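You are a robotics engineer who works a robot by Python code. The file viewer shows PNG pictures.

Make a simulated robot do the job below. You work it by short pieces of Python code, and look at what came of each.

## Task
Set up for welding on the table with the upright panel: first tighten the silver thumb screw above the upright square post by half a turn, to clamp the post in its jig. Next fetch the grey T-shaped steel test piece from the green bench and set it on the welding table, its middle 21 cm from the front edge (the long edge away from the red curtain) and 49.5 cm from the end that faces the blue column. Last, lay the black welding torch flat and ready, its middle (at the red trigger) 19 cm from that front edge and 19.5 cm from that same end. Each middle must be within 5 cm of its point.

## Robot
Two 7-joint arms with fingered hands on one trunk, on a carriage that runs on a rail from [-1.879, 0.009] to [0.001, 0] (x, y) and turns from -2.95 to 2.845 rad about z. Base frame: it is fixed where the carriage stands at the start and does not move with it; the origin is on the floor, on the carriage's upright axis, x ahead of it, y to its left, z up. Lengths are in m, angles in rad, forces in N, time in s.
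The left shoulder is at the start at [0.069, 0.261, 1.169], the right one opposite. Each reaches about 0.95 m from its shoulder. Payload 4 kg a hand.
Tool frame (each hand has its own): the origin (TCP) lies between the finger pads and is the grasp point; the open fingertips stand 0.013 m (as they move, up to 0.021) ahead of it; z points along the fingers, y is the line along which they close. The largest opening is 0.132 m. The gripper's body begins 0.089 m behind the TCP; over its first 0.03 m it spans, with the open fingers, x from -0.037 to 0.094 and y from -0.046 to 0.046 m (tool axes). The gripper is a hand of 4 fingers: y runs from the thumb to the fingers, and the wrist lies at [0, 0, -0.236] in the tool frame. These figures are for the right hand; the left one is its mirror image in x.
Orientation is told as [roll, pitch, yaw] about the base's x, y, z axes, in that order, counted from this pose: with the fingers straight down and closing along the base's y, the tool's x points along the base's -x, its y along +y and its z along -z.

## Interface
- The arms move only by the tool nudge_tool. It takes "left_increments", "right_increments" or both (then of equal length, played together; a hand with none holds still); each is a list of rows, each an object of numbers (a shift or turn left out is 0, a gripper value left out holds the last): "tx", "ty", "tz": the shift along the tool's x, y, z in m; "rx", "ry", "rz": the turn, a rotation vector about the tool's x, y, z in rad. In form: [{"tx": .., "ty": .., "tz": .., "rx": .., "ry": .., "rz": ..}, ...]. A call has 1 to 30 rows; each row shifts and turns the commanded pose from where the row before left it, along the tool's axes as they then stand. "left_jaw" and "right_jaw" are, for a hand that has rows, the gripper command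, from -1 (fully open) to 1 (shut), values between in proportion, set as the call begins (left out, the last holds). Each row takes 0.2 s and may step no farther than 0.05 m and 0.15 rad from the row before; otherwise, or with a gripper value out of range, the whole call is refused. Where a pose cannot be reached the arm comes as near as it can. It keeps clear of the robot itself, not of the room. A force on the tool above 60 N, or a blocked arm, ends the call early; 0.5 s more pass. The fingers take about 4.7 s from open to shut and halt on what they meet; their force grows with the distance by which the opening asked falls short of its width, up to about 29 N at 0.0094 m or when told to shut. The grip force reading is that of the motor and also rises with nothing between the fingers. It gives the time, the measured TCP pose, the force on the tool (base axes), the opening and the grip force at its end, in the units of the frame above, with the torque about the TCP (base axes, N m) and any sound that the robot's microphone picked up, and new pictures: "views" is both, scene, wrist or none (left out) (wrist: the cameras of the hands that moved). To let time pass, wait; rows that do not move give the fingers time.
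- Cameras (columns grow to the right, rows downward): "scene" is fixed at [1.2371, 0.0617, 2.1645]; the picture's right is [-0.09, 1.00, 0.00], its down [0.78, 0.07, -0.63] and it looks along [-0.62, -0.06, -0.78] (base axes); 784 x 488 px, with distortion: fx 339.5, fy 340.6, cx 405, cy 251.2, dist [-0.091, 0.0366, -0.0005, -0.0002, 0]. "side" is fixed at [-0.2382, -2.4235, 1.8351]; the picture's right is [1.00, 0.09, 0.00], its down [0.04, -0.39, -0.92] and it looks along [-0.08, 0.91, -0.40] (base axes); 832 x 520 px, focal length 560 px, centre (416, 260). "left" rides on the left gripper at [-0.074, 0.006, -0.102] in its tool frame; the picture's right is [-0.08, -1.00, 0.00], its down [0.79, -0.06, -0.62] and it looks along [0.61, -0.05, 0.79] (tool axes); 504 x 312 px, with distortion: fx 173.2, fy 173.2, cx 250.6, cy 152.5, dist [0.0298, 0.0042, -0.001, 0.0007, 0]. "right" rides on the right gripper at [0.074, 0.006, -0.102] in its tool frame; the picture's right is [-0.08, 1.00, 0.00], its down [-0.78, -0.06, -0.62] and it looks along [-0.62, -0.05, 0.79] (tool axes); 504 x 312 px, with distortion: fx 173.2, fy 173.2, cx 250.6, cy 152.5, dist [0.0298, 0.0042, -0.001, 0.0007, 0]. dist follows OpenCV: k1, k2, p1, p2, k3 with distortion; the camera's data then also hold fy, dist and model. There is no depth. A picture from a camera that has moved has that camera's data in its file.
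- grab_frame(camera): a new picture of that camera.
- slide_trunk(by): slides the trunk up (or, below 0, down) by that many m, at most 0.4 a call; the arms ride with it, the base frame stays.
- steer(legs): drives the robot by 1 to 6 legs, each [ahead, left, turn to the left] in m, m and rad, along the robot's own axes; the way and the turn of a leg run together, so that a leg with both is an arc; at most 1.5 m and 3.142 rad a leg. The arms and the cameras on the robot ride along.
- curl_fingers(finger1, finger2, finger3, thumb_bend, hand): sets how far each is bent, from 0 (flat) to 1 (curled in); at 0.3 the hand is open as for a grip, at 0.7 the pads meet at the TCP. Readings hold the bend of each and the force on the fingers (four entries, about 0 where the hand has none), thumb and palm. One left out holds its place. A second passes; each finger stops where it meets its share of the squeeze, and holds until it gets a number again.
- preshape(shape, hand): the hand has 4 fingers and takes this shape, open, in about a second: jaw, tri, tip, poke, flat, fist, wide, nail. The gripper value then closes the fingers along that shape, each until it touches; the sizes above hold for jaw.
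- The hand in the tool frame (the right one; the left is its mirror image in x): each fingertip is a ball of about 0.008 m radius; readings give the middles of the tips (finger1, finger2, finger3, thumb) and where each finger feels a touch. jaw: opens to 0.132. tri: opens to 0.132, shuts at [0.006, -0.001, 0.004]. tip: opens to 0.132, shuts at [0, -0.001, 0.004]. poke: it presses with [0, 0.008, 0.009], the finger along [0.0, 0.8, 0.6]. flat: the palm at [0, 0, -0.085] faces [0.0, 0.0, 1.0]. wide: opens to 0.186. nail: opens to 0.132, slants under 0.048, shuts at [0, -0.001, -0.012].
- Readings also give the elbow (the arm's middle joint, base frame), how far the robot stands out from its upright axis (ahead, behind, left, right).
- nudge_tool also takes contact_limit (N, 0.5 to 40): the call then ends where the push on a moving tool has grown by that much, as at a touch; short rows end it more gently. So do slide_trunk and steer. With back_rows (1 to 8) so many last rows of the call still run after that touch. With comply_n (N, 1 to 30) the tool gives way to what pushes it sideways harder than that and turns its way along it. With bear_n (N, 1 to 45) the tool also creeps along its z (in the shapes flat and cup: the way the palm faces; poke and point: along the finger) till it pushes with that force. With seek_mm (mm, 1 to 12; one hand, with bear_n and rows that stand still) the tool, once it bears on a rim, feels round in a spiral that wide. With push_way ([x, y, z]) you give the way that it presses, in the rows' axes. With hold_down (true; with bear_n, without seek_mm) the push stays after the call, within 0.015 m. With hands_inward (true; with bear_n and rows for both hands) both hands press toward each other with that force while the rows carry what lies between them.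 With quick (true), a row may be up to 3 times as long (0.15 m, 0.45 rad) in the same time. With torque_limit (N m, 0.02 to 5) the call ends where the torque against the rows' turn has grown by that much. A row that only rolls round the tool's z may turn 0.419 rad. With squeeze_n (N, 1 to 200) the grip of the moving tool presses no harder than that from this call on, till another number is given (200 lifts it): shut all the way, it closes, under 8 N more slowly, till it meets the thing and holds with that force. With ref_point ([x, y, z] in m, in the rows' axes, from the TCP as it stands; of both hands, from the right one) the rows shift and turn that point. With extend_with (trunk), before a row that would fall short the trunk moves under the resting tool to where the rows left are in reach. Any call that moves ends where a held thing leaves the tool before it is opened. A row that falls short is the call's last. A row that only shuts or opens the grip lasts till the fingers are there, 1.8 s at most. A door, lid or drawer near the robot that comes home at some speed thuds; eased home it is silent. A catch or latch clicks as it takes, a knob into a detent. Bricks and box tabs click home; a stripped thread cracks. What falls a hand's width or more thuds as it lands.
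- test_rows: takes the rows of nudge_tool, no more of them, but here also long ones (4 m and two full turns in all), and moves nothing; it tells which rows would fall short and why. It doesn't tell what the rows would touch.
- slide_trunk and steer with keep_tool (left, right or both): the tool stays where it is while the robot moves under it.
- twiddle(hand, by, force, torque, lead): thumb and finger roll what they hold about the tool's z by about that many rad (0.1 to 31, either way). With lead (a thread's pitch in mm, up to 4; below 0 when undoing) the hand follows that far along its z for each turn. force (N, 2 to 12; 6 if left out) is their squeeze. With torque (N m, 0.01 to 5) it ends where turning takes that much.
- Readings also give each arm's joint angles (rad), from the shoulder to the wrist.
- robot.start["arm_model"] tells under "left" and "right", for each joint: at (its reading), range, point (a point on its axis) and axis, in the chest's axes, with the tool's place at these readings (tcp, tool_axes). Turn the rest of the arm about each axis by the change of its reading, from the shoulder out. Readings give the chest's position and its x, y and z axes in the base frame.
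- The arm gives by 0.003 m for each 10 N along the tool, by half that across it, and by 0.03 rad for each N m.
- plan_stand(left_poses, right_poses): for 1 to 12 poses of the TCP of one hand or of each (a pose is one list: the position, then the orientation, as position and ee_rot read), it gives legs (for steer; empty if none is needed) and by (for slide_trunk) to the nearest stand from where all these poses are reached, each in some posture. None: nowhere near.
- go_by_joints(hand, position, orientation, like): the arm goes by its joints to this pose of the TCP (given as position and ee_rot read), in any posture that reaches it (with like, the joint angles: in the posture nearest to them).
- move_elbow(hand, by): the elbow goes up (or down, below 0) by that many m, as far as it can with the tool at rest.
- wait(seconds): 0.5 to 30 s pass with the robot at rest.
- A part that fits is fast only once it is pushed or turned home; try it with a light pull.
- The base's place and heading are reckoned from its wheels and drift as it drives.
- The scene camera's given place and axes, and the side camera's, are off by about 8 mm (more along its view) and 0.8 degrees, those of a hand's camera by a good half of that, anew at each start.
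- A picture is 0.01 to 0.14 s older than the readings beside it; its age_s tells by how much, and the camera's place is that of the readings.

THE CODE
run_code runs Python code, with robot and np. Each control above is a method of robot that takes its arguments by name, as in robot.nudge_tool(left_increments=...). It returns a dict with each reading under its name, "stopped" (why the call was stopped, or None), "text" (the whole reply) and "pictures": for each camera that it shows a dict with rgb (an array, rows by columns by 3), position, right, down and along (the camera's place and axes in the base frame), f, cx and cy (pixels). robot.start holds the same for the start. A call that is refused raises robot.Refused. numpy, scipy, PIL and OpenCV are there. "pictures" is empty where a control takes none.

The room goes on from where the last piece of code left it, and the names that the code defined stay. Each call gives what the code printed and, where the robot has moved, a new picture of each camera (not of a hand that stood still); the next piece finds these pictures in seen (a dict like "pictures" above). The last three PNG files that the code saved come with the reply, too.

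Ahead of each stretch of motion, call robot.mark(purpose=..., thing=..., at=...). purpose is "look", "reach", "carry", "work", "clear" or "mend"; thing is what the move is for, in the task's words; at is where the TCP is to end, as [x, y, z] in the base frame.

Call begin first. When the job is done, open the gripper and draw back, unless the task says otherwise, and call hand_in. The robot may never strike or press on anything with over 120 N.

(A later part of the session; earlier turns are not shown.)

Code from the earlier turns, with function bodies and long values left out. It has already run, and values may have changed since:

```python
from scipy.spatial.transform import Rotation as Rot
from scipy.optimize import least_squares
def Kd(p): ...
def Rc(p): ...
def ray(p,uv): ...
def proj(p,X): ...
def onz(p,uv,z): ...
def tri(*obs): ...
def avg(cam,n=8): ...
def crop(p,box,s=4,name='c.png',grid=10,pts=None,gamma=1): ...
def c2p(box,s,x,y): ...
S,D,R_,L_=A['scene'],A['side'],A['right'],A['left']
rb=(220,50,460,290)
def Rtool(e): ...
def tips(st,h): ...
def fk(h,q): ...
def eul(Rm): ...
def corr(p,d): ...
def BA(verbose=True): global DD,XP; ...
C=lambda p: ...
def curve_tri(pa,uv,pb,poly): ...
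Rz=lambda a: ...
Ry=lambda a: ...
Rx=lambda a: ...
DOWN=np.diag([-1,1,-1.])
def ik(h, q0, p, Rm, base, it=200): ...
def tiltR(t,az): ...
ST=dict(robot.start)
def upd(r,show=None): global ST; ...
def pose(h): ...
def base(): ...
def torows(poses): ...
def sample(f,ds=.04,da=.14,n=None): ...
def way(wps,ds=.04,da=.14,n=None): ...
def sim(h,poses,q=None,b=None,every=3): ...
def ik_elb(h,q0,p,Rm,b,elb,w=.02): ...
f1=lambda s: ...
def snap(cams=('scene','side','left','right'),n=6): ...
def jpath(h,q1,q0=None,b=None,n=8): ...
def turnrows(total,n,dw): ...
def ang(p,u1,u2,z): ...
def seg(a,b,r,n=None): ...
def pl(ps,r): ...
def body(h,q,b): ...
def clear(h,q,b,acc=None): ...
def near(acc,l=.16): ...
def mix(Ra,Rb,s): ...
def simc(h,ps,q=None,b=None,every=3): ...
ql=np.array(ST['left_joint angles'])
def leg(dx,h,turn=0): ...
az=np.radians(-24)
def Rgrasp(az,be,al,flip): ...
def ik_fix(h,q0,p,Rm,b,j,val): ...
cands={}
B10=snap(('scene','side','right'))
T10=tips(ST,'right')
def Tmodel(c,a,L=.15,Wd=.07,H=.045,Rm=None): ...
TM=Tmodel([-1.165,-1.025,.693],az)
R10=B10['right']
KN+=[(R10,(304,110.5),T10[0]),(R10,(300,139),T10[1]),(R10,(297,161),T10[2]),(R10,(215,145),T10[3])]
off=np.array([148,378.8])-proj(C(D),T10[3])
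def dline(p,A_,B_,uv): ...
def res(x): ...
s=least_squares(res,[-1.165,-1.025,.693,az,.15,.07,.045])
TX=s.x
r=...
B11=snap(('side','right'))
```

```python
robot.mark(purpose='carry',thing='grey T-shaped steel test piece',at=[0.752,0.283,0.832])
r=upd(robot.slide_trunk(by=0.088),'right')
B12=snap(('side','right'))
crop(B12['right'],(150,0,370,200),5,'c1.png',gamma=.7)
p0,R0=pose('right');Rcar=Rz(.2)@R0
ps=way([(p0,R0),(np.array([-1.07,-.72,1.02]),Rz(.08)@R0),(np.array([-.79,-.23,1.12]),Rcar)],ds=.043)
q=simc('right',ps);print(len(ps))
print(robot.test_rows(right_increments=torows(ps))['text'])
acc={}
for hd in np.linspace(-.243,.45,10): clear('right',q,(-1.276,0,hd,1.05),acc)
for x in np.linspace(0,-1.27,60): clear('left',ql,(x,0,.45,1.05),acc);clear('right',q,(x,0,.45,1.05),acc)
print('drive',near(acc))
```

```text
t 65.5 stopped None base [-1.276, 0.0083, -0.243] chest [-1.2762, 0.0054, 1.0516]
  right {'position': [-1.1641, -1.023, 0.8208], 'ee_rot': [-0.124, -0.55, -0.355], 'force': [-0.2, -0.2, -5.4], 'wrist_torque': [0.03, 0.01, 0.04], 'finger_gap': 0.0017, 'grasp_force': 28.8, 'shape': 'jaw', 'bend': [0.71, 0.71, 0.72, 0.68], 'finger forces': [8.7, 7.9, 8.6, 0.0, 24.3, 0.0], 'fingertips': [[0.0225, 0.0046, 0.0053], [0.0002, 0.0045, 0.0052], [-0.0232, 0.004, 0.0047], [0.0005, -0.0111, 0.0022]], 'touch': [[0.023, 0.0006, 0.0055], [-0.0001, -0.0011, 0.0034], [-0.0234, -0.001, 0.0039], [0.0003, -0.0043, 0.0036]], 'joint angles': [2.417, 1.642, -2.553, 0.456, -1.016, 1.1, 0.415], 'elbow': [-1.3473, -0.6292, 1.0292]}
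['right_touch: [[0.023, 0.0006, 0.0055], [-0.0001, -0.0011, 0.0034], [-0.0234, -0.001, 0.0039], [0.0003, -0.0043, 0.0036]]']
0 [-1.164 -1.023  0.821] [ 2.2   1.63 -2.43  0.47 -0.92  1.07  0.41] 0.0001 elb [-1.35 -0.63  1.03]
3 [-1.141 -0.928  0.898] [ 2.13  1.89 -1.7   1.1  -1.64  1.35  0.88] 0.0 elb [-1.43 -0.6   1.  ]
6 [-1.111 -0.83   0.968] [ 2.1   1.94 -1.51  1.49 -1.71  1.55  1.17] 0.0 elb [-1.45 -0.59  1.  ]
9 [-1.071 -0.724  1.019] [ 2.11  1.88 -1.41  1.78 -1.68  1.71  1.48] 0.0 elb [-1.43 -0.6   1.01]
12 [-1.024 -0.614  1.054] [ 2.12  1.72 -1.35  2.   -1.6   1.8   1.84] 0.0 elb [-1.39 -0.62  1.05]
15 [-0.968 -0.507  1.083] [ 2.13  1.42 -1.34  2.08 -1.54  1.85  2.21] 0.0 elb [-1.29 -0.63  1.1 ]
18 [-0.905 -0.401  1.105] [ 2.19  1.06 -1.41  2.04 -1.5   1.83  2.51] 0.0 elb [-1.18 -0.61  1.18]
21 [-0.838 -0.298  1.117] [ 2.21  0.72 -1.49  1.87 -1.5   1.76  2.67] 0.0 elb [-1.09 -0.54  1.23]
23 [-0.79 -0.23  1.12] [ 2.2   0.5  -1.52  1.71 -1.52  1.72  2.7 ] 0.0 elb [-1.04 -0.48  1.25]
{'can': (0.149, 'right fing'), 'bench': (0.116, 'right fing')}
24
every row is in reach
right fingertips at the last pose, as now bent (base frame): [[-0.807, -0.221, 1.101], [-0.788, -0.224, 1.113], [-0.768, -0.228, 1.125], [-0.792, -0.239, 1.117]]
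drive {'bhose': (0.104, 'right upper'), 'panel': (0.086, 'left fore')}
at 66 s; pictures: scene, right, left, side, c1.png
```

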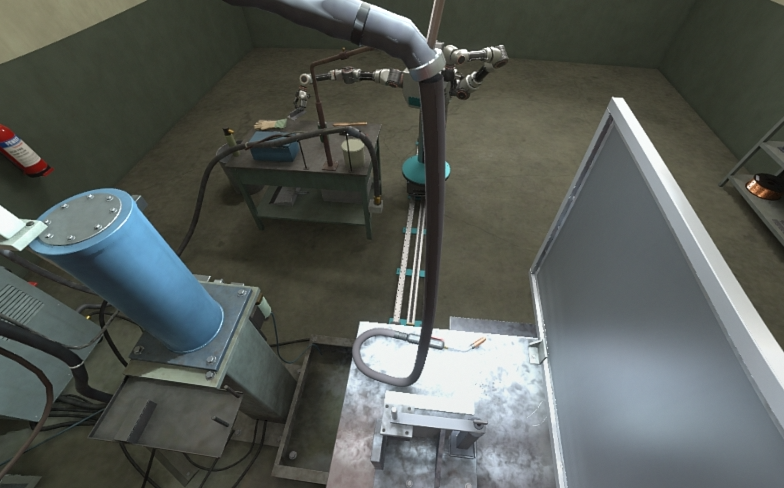

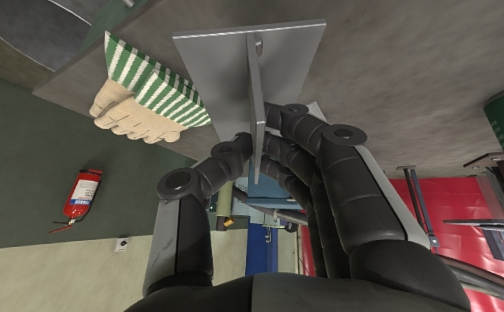

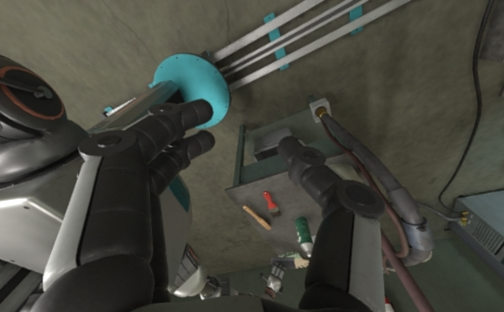

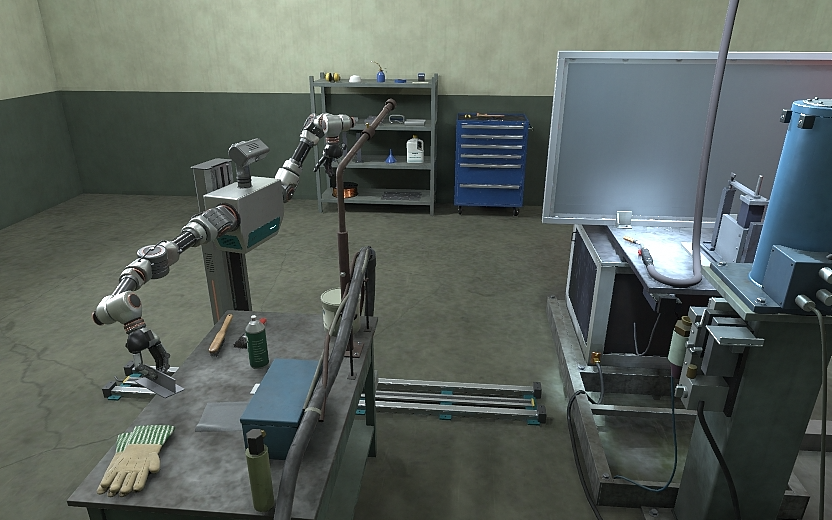

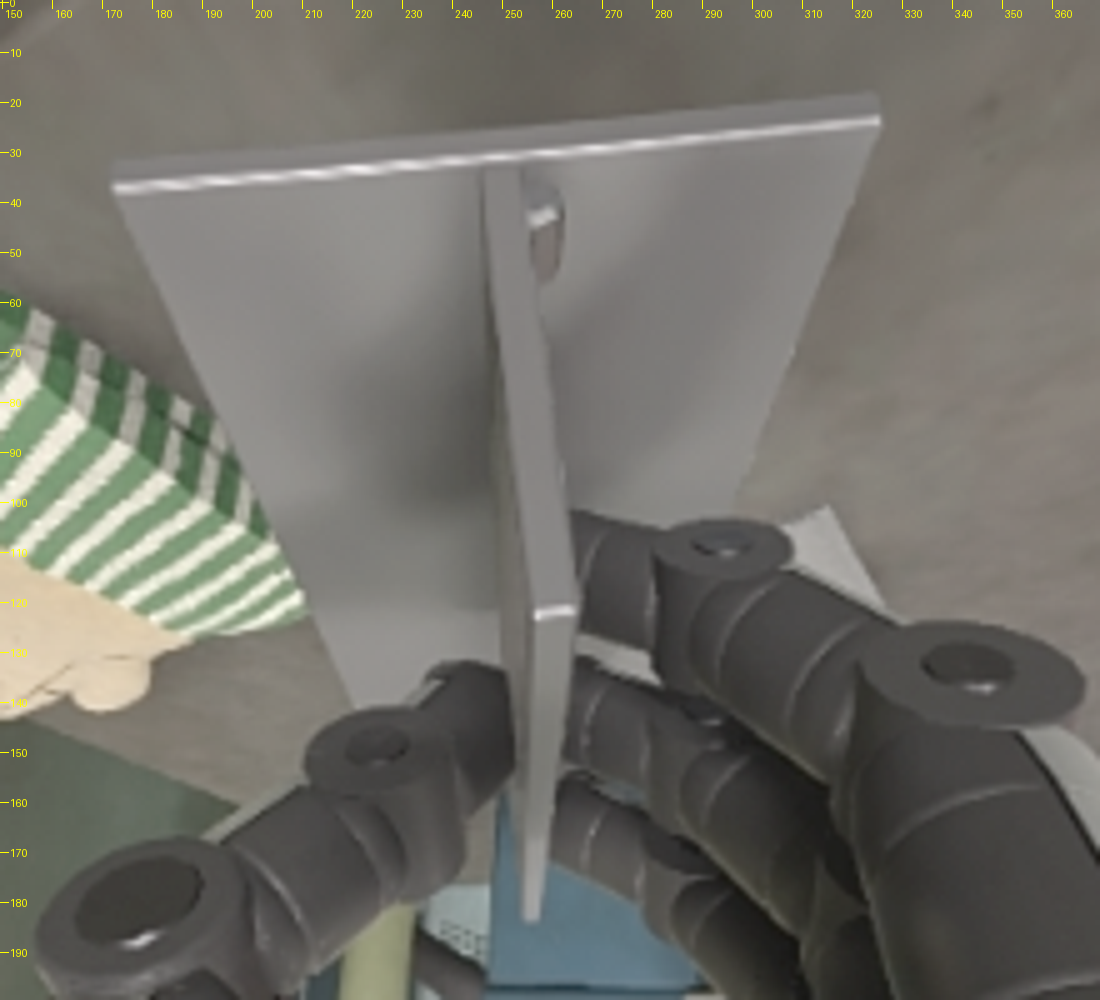

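```python
r=upd(robot.nudge_tool(right_increments=torows(ps)),'right')
qr=np.array(ST['right_joint angles']);ql=np.array(ST['left_joint angles']);zc=base()[3];acc={}
for hd in np.linspace(-.243,.45,10): clear('right',qr,(-1.276,0,hd,zc),acc)
for x in np.linspace(0,-1.27,60): clear('left',ql,(x,0,.45,zc),acc);clear('right',qr,(x,0,.45,zc),acc)
print('drive',near(acc))
B13=snap(('right',))
crop(B13['right'],(150,0,370,200),5,'c1.png',gamma=.7)
# jig base and white strip on the table
zt=.797
print([onz(C(S),uv,zt+.005) for uv in [(385.5,390.5),(474,399.5),(473.5,414),(476,430)]])
print([onz(C(D),uv,zt+.005) for uv in [(680.5,241.5)]])
print('torch',[onz(C(S),uv,zt+.018) for uv in [(393,333.5),(407,337),(443.5,345.5),(463,351),(471,347),(484.5,338),(442,339.5)]])
print('trigger',[onz(C(R_),c2p(rb,4,*uv),zt+.02) for uv in [(407,149),(474,157)]])
print('hose',[onz(C(S),uv,zt+.018) for uv in [(378,331),(362,338),(355.5,352),(363,368),(380,377),(400,382)]])
```

```text
t 71.4 stopped None base [-1.276, 0.0083, -0.243] chest [-1.2763, 0.0053, 1.05]
  right {'position': [-0.7912, -0.2249, 1.1183], 'ee_rot': [-0.129, -0.543, -0.154], 'force': [-0.4, -0.3, -5.5], 'wrist_torque': [0.07, 0.03, -0.02], 'finger_gap': 0.0016, 'grasp_force': 28.9, 'shape': 'jaw', 'bend': [0.71, 0.71, 0.72, 0.68], 'finger forces': [8.9, 8.0, 9.0, 0.1, 24.9, 0.0], 'fingertips': [[0.0225, 0.0046, 0.0053], [0.0002, 0.0045, 0.0052], [-0.0226, 0.0046, 0.0032], [0.0005, -0.0111, 0.0022]], 'touch': [[0.0231, -0.0004, 0.0038], [0.0003, -0.0015, 0.004], [-0.0225, -0.0016, 0.004], [-0.0003, -0.0044, 0.0036]], 'joint angles': [2.25, 0.487, -1.59, 1.705, -1.484, 1.67, 2.707], 'elbow': [-1.0462, -0.4721, 1.2646]}
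['right_touch: [[0.0231, -0.0004, 0.0038], [0.0003, -0.0015, 0.004], [-0.0225, -0.0016, 0.004], [-0.0003, -0.0044, 0.0036]]', "right joints allow a turn about the tool's z of: [0.349, -5.585]"]
drive {'boom': (0.15, 'right elbow'), 'bhose': (0.104, 'right upper'), 'panel': (0.087, 'left fore')}
[array([ 0.848 , -0.0463,  0.802 ]), array([0.8501, 0.2989, 0.802 ]), array([0.9039, 0.2962, 0.802 ]), array([0.9596, 0.3047, 0.802 ])]
[array([0.8759, 0.3416, 0.802 ])]
torch [array([ 0.6108, -0.0447,  0.815 ]), array([0.6209, 0.0165, 0.815 ]), array([0.6443, 0.1725, 0.815 ]), array([0.6612, 0.2543, 0.815 ]), array([0.6405, 0.2879, 0.815 ]), array([0.5947, 0.3462, 0.815 ]), array([0.618 , 0.1653, 0.815 ])]
trigger [array([0.6085, 0.1077, 0.817 ]), array([0.6206, 0.1665, 0.817 ])]
hose [array([ 0.6058, -0.1104,  0.815 ]), array([ 0.6448, -0.1734,  0.815 ]), array([ 0.7092, -0.1896,  0.815 ]), array([ 0.7727, -0.1471,  0.815 ]), array([ 0.8016, -0.0738,  0.815 ]), array([0.8133, 0.0072, 0.815 ])]
at 71 s; pictures: scene, right, side, c1.png
```

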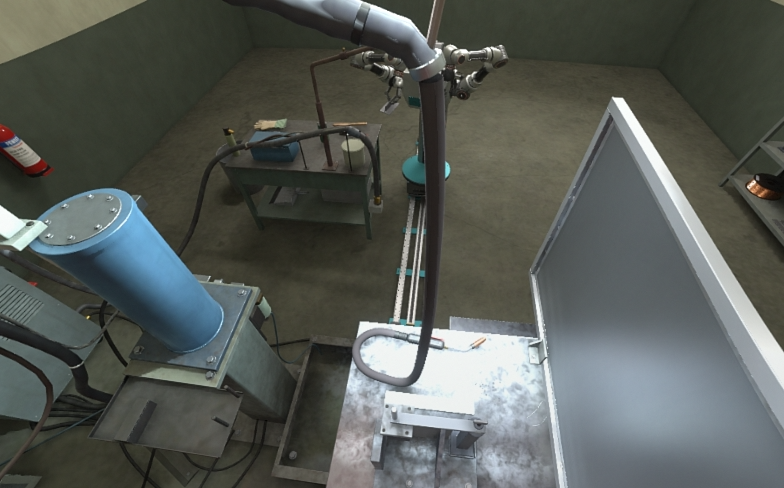

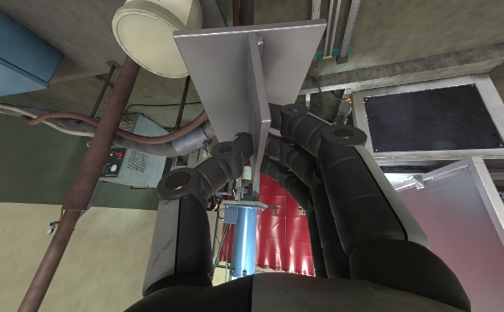

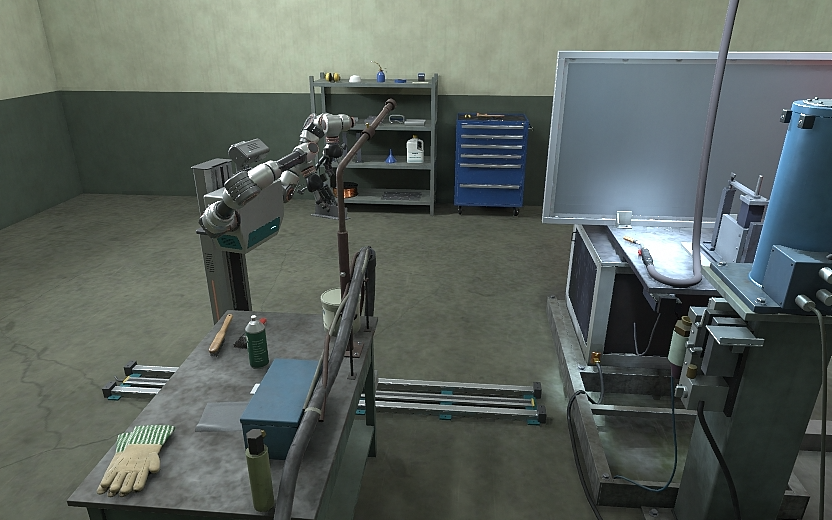

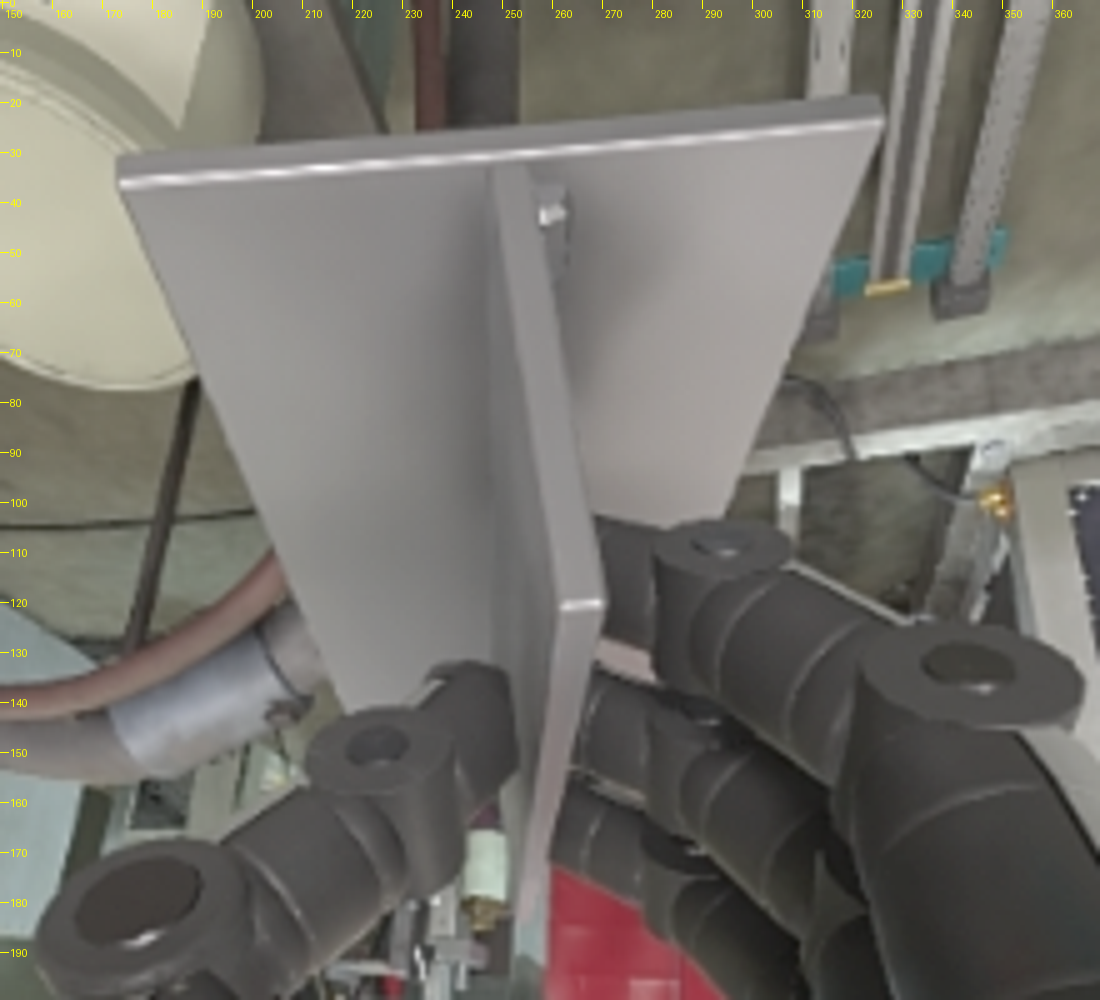

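```python
r=upd(robot.steer(legs=[leg(.06,-.243,.69),leg(1.205,.447)]),'right')
B14=snap(('scene','side','right','left'))
T14=tips(ST,'right');T14l=tips(ST,'left')
crop(B14['right'],(150,0,370,200),5,'c1.png',gamma=.7)
crop(B14['scene'],(400,180,540,300),8,'c2.png',pts=proj(C(S),np.vstack([T14,T14l])),gamma=.7)
crop(B14['side'],(550,130,690,220),8,'c3.png',pts=proj(C(D),np.vstack([T14,T14l])),gamma=.7)
```

```text
t 79.9 stopped None base [-0.0104, -0.0016, 0.431] chest [-0.0128, -0.0016, 1.0503]
  right {'position': [0.5097, 0.1251, 1.1165], 'ee_rot': [-0.127, -0.546, 0.525], 'force': [0.2, 0.7, -5.0], 'wrist_torque': [0.0, 0.05, 0.02], 'finger_gap': 0.0017, 'grasp_force': 28.8, 'shape': 'jaw', 'bend': [0.71, 0.71, 0.72, 0.68], 'finger forces': [9.0, 7.4, 9.8, 0.0, 25.4, 0.1], 'fingertips': [[0.0225, 0.0046, 0.0053], [-0.0005, 0.0032, 0.0051], [-0.0232, 0.0028, 0.0038], [0.0002, -0.011, 0.003]], 'touch': [[0.0229, -0.0009, 0.0036], [0.0, -0.0007, 0.004], [-0.0233, -0.0014, 0.0044], [-0.0001, -0.0049, 0.0025]], 'joint angles': [2.25, 0.489, -1.59, 1.705, -1.484, 1.67, 2.707], 'elbow': [0.4687, -0.2268, 1.2648]}
['right_touch: [[0.0229, -0.0009, 0.0036], [0.0, -0.0007, 0.004], [-0.0233, -0.0014, 0.0044], [-0.0001, -0.0049, 0.0025]]']
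at 80 s; pictures: scene, right, left, side, c1.png, c2.png, c3.png
```

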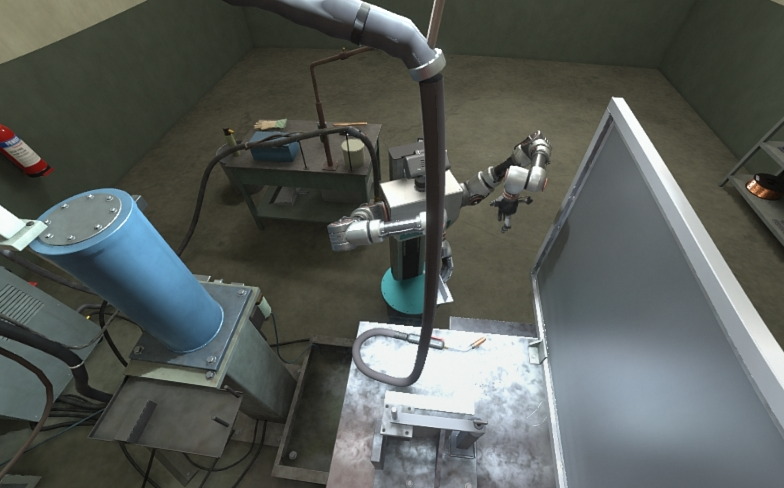

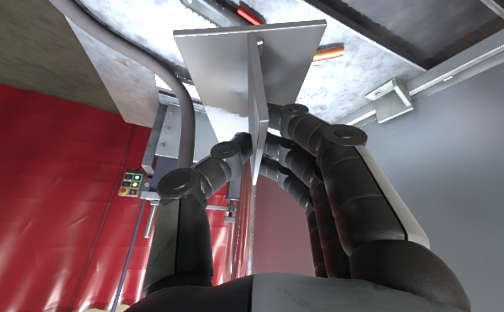

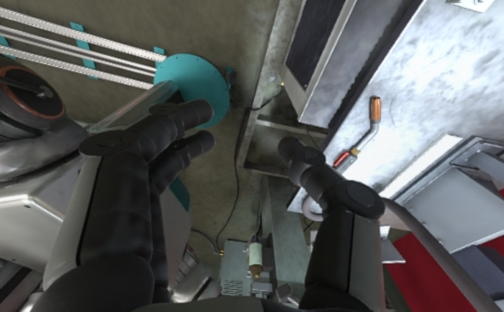

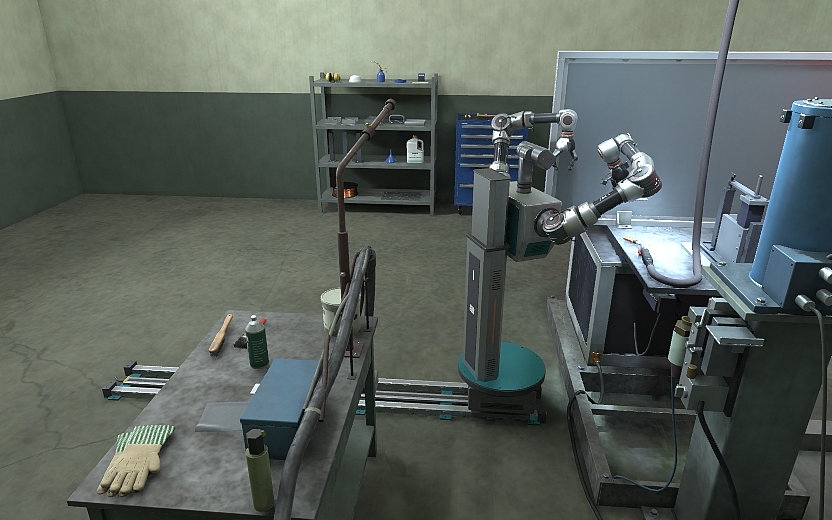

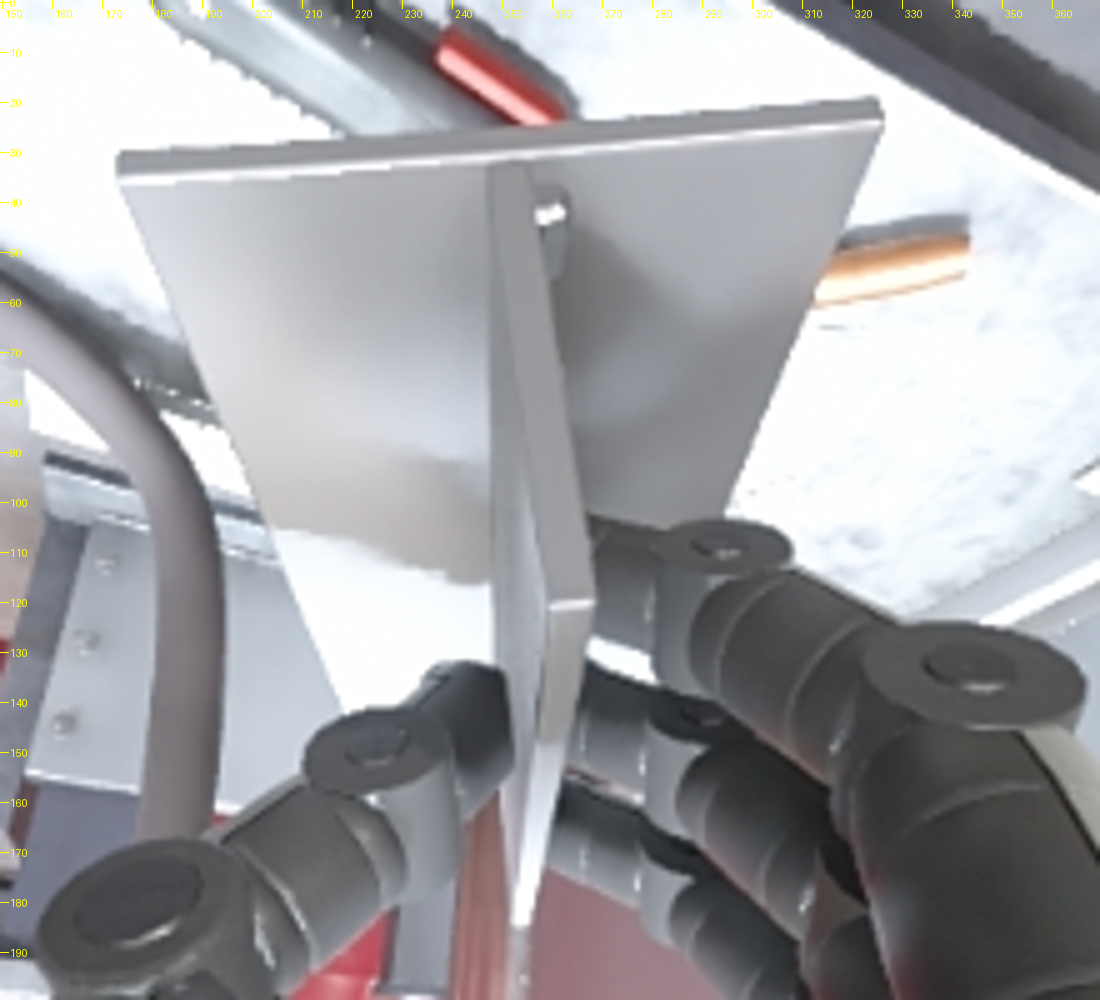

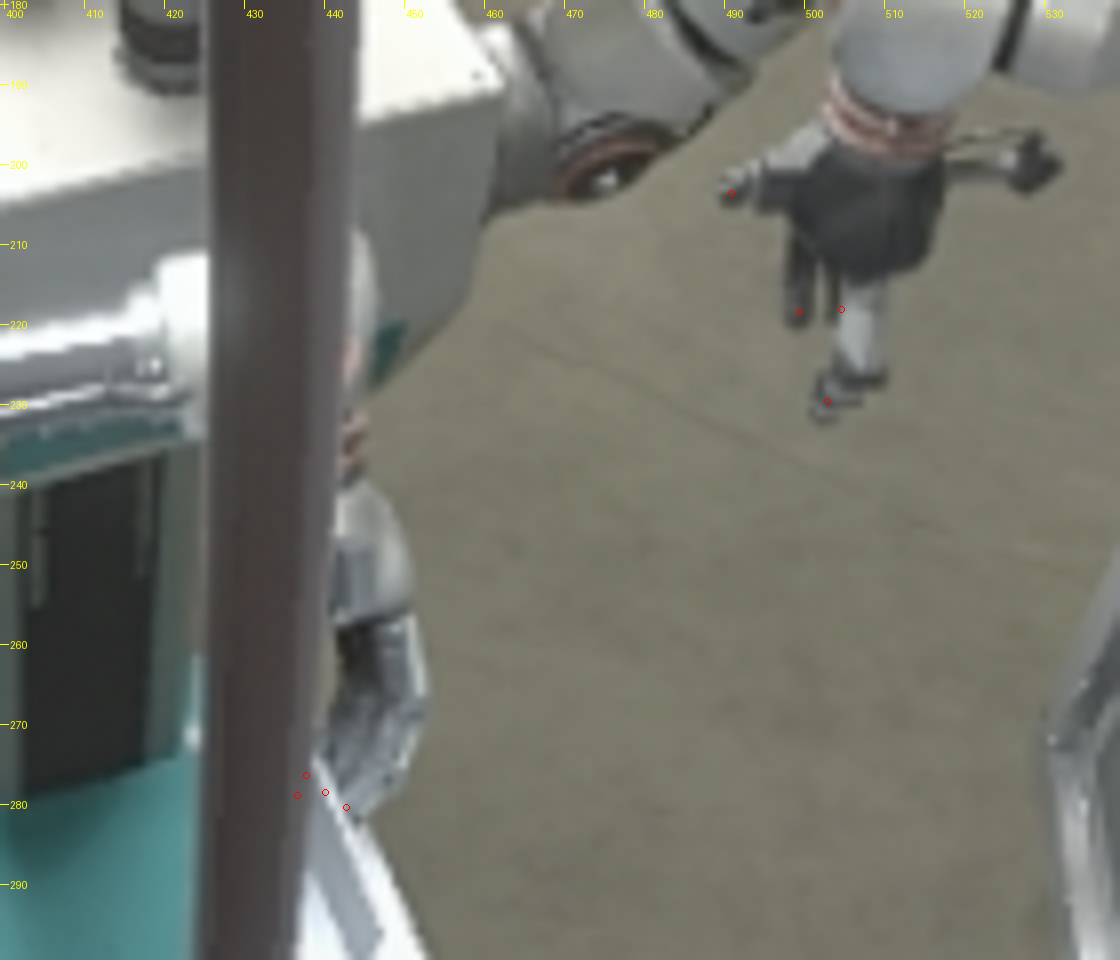

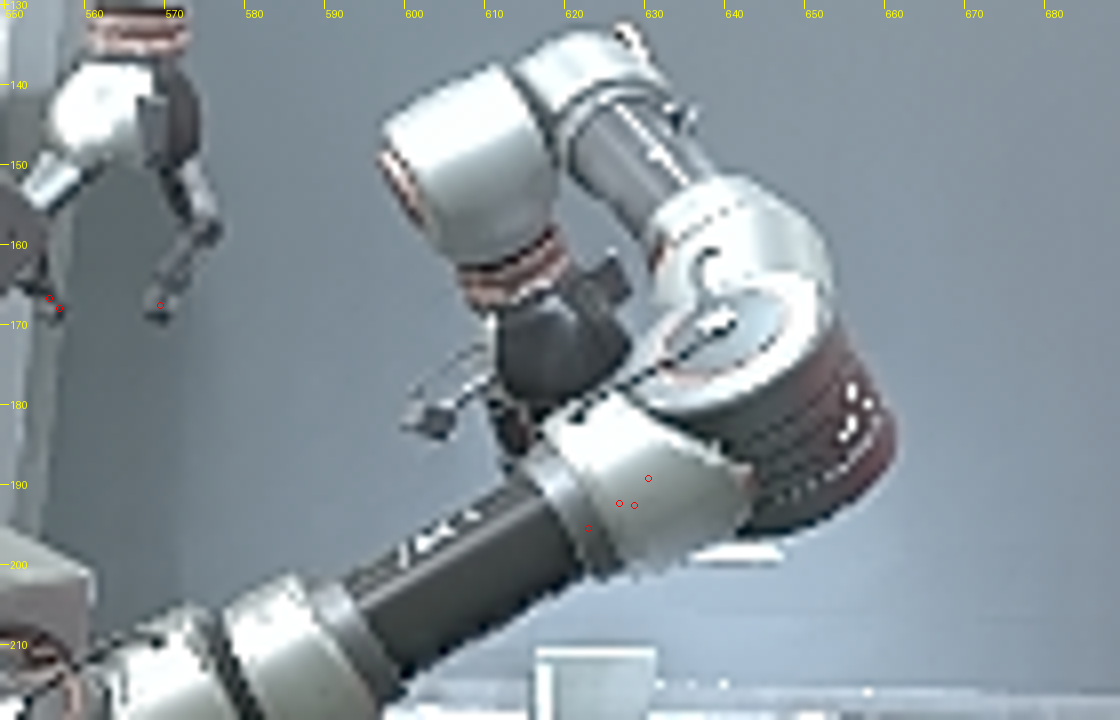

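```python
def fitT(B,o,e):
    c=C(B['right']);p=np.array(B['st']['right_position']);Rt=Rtool(B['st']['right_ee_rot']);Ri=(Ry(-.55)@DOWN).T
    def res(x):
        M=Tmodel(p+Rt@x[:3],0,.15,.07,.045,Rm=Rt@Ri@Rot.from_rotvec(x[3:]).as_matrix());r=[]
        for i,uv in o: r+=list(proj(c,M[i])-uv)
        r+=[dline(c,M[3],M[4],e[0]),dline(c,M[2],M[5],e[1])];return np.array(r)
    s=least_squares(res,[0,0,.03,0,0,0]);print(s.x,np.round(s.fun,1))
    return s.x[:3],Ri@Rot.from_rotvec(s.x[3:]).as_matrix()
t11,R11=fitT(B11,[(4,(177.2,32.3)),(5,(329.5,27)),(0,(243,118.2)),(1,(256.8,185))],[(227,139.5),(302.7,103)])
Rt=Rtool(B11['st']['right_ee_rot']);up=(Rt@R11)[:,2];print('on bench: up',up,np.array(B11['st']['right_position'])+Rt@t11)
t14,R14=fitT(B14,[(4,(172.7,36.3)),(5,(326.3,24)),(0,(264,120.3)),(1,(253.7,184.5))],[(218.5,141),(294,103)])
E=Rt.T@Rot.from_rotvec(np.cross(up,[0,0,1])).as_matrix()@Rt
R14c=E@R14
CT=np.array([.763,.296,.797+.004]);RT=Rz(np.radians(40))@R14c.T;PT=CT-RT@t14
print(PT,eul(RT),RT[:,2])
p0,R0=pose('right')
ps=way([(p0,R0),(PT+[-.05,-.03,.11],RT),(PT+[0,0,.045],RT),(PT+[0,0,.016],RT)],ds=.03)
q=simc('right',ps);print(len(ps))
print(robot.test_rows(right_increments=torows(ps+[(PT,RT)]))['text'])
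```

```text
[ 0.0027 -0.0001  0.0352  0.0961  0.0073  0.0013] [-1.   0.3  0.4  0.8  0.1 -0.8  0.2 -0.4 -0.2 -0.3]
on bench: up [0.0034 0.0077 1.    ] [-1.1514 -1.0317  0.7029]
[ 0.0045 -0.008   0.0345 -0.0718  0.0273 -0.0719] [-0.8  0.5  0.7  0.8  0.  -1.   0.3 -0.8  0.5 -0.5]
[0.7479 0.2898 0.8328] [ 0.0744 -0.5786  0.7302] [ 0.3567  0.4192 -0.8349]
0 [0.51  0.125 1.116] [ 2.25  0.49 -1.59  1.7  -1.48  1.67  2.71] 0.0 elb [ 0.47 -0.23  1.27]
3 [0.569 0.171 1.071] [ 2.11  0.47 -1.62  1.58 -1.58  1.5   2.55] 0.0 elb [ 0.49 -0.21  1.23]
6 [0.626 0.212 1.019] [ 1.97  0.44 -1.64  1.43 -1.63  1.33  2.37] 0.0 elb [ 0.51 -0.19  1.18]
9 [0.681 0.249 0.961] [ 1.81  0.4  -1.63  1.22 -1.63  1.16  2.15] 0.0 elb [ 0.52 -0.17  1.13]
12 [0.737 0.284 0.904] [ 1.68  0.27 -1.62  0.9  -1.6   1.05  1.91] 0.0 elb [ 0.52 -0.12  1.09]
14 [0.748 0.29  0.849] [ 1.6   0.24 -1.63  0.84 -1.62  0.97  1.88] 0.0 elb [ 0.52 -0.11  1.06]
{'hose': (0.048, 'right fore'), 'table': (0.039, 'right fing'), 'cab': (0.134, 'right fing'), 'jig': (0.156, 'right fing')}
15
every row is in reach
right fingertips at the last pose, as now bent (base frame): [[0.732, 0.28, 0.816], [0.747, 0.292, 0.829], [0.762, 0.303, 0.842], [0.757, 0.28, 0.829]]
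at 80 s; pictures: scene, side
```

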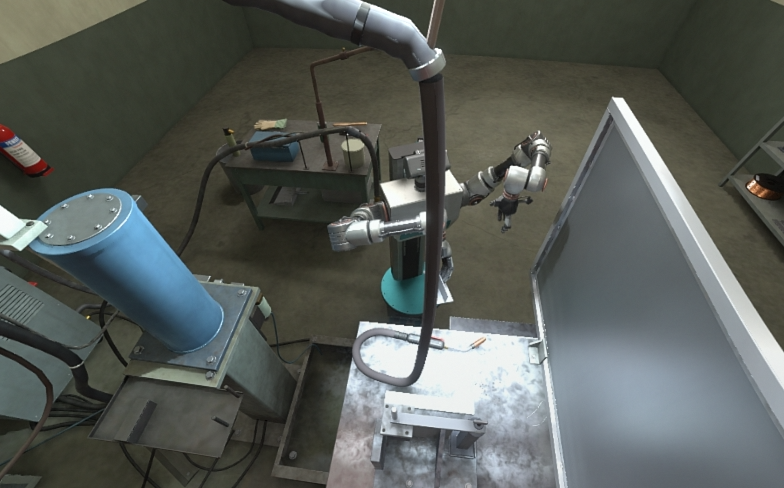

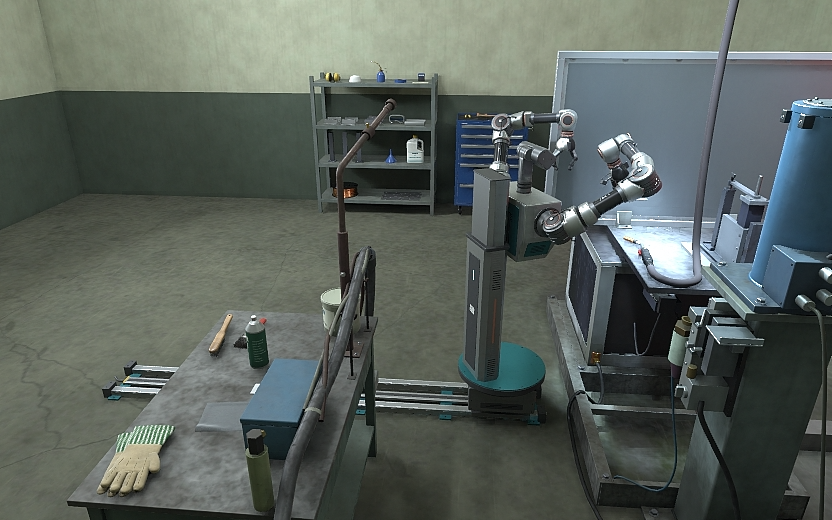

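```python
robot.mark(purpose='carry',thing='grey T-shaped steel test piece',at=PT.tolist())
r=upd(robot.nudge_tool(right_increments=torows(ps)),'right')
B15=snap(('scene','side','right','left'))
p,Rt=pose('right');M=Tmodel(p+Rt@t14,0,Rm=Rt@R14)
crop(B15['right'],(130,0,390,200),4,'c1.png',pts=proj(C(B15['right']),M))
crop(B15['scene'],(420,310,530,410),9,'c2.png',pts=proj(C(S),M),gamma=1.5)
crop(B15['side'],(610,190,720,280),9,'c3.png',pts=proj(C(D),M))
```

```text
t 83.8 stopped None base [-0.0104, -0.0016, 0.431] chest [-0.0125, -0.0012, 1.05]
  right {'position': [0.7505, 0.2852, 0.8488], 'ee_rot': [0.068, -0.581, 0.73], 'force': [-0.1, 0.1, -6.0], 'wrist_torque': [-0.04, 0.07, -0.02], 'finger_gap': 0.0017, 'grasp_force': 29.0, 'shape': 'jaw', 'bend': [0.71, 0.72, 0.72, 0.68], 'finger forces': [8.9, 7.5, 9.4, 0.1, 25.7, 0.1], 'fingertips': [[0.0225, 0.0046, 0.0053], [-0.0005, 0.0032, 0.0051], [-0.0232, 0.0028, 0.0038], [0.0002, -0.011, 0.003]], 'touch': [[0.0235, -0.001, 0.0049], [-0.0002, -0.0015, 0.0045], [-0.0227, -0.0027, 0.0031], [0.0001, -0.0055, 0.0026]], 'joint angles': [1.599, 0.262, -1.627, 0.86, -1.637, 0.979, 1.888], 'elbow': [0.5207, -0.115, 1.0595]}
['right_touch: [[0.0235, -0.001, 0.0049], [-0.0002, -0.0015, 0.0045], [-0.0227, -0.0027, 0.0031], [0.0001, -0.0055, 0.0026]]', "right joints allow a turn about the tool's z of: [1.047, -4.887]"]
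at 84 s; pictures: scene, right, side, c1.png, c2.png, c3.png
```

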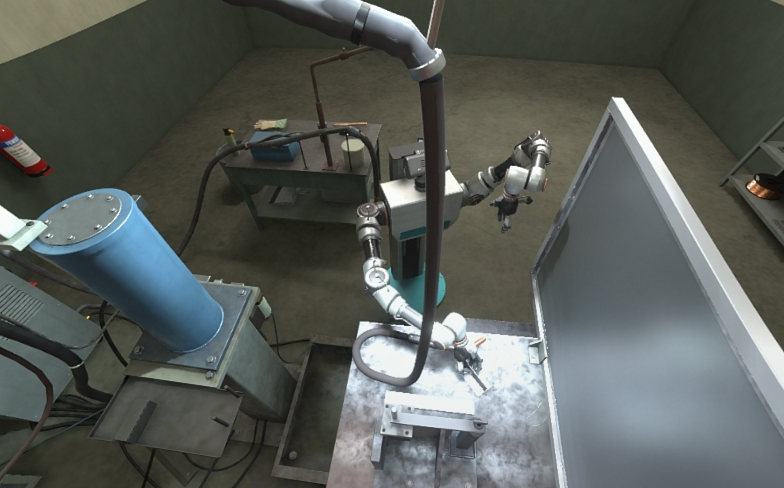

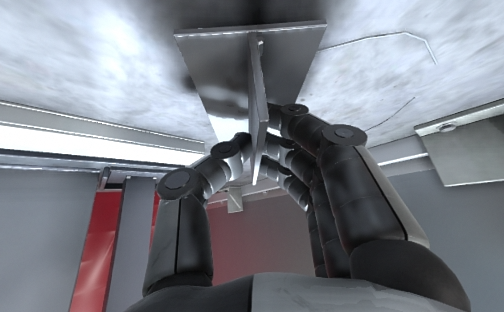

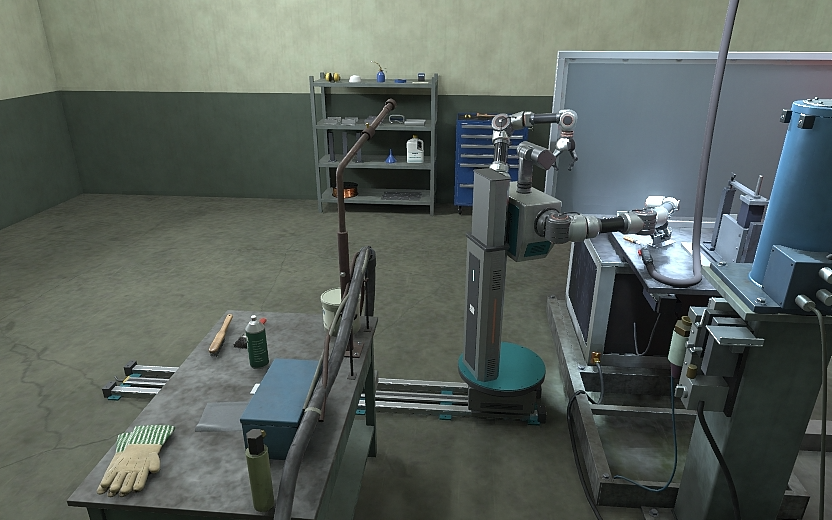

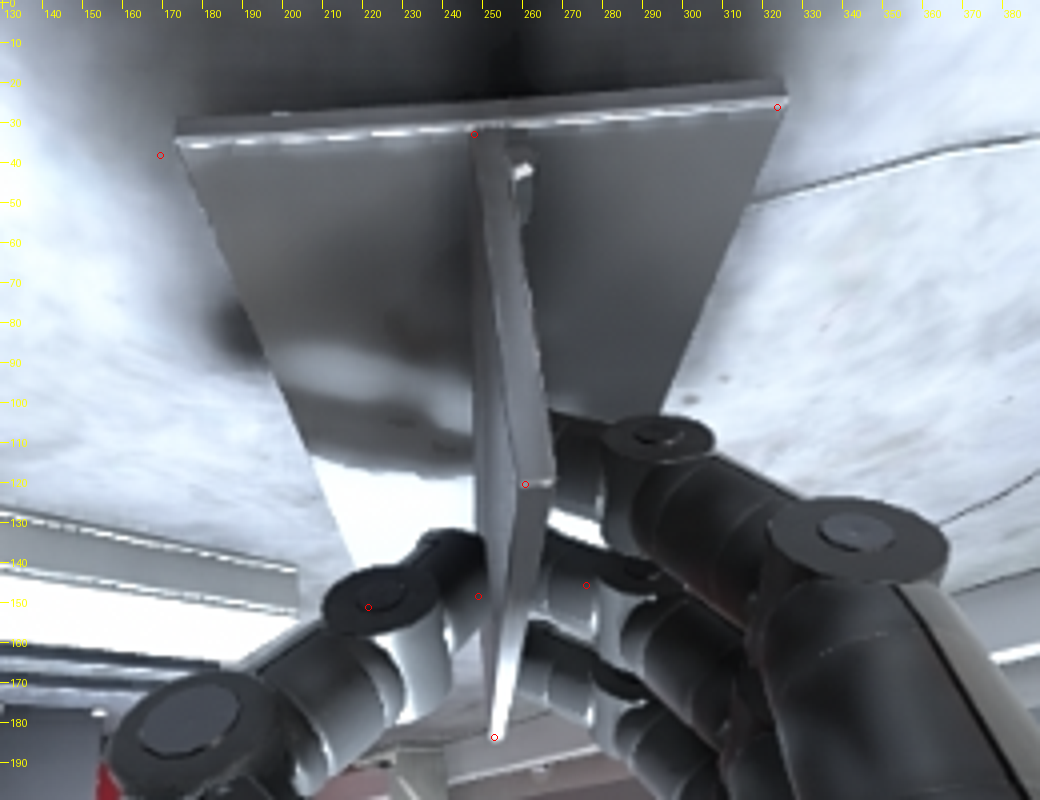

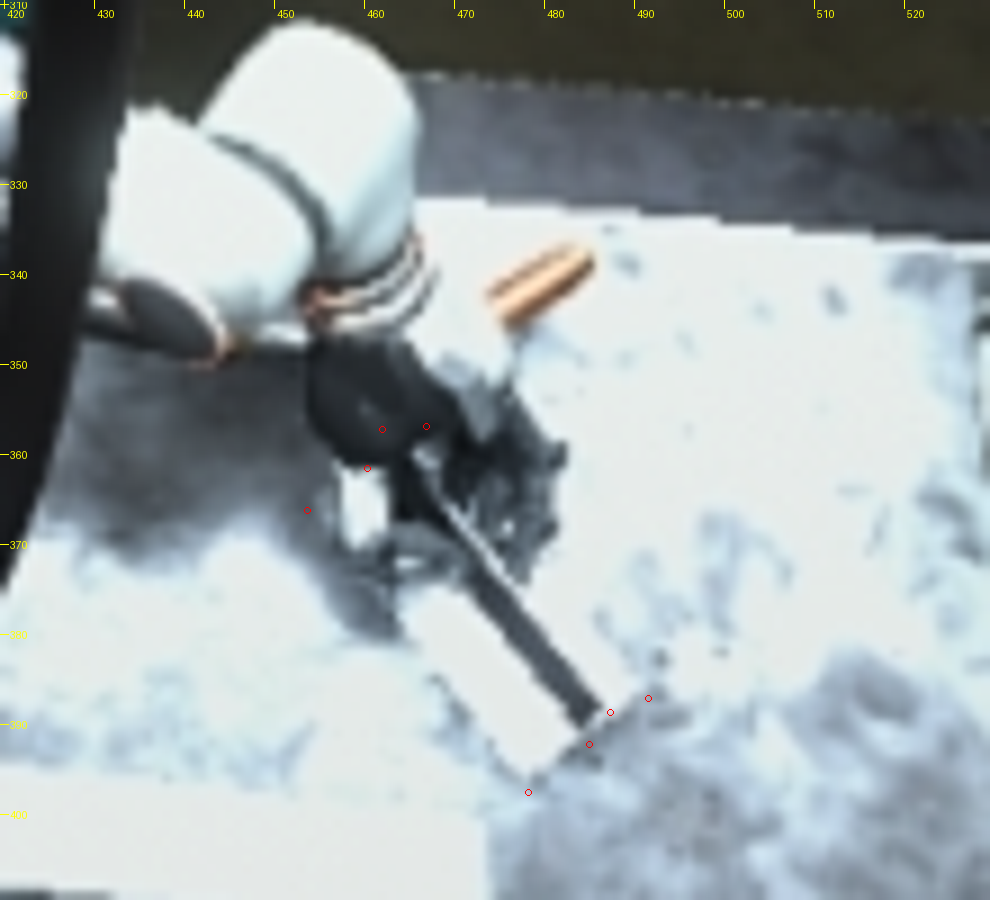

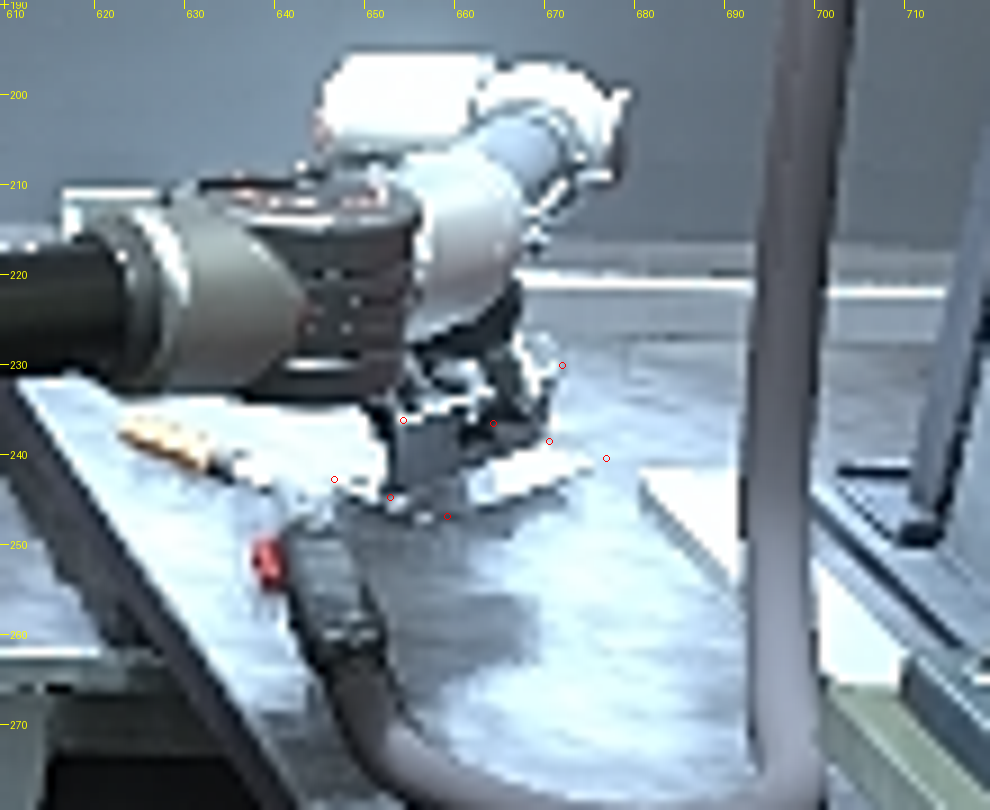

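```python
p,Rt=pose('right')
dz=[(p,Rt),(p+[.001,.002,-.004],Rt)]+[(p+[.001,.004,-z],Rt) for z in np.arange(.008,.0301,.002)]
r=upd(robot.nudge_tool(right_increments=torows(dz),contact_limit=7),'right')
```

```text
t 86.0 stopped stopped in row 8 (right hand): the force on the tool changed by as much as was asked; the commanded pose now lies on the row's line, as far along as the tool got base [-0.0104, -0.0017, 0.431] chest [-0.0129, -0.0014, 1.0499]
  right {'position': [0.7491, 0.2896, 0.836], 'ee_rot': [0.068, -0.581, 0.73], 'force': [0.7, 0.0, -2.8], 'wrist_torque': [-0.06, 0.1, -0.02], 'finger_gap': 0.0018, 'grasp_force': 28.8, 'shape': 'jaw', 'bend': [0.71, 0.72, 0.72, 0.68], 'finger forces': [9.3, 8.0, 9.1, 0.1, 26.5, 0.1], 'fingertips': [[0.0225, 0.0046, 0.0053], [-0.0005, 0.0032, 0.0051], [-0.0232, 0.0028, 0.0038], [0.0002, -0.011, 0.003]], 'touch': [[0.0235, -0.0012, 0.003], [0.0007, -0.0005, 0.0039], [-0.0226, -0.0026, 0.0039], [-0.0003, -0.0049, 0.0023]], 'joint angles': [1.58, 0.244, -1.628, 0.838, -1.642, 0.962, 1.885], 'elbow': [0.518, -0.1064, 1.0493]}
['right_touch: [[0.0235, -0.0012, 0.003], [0.0007, -0.0005, 0.0039], [-0.0226, -0.0026, 0.0039], [-0.0003, -0.0049, 0.0023]]', "right joints allow a turn about the tool's z of: [1.047, -4.887]", "stopped in row 8 (right hand): the force on the tool changed by as much as was asked; the commanded pose now lies on the row's line, as far along as the tool got"]
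at 86 s; pictures: scene, right, side
```

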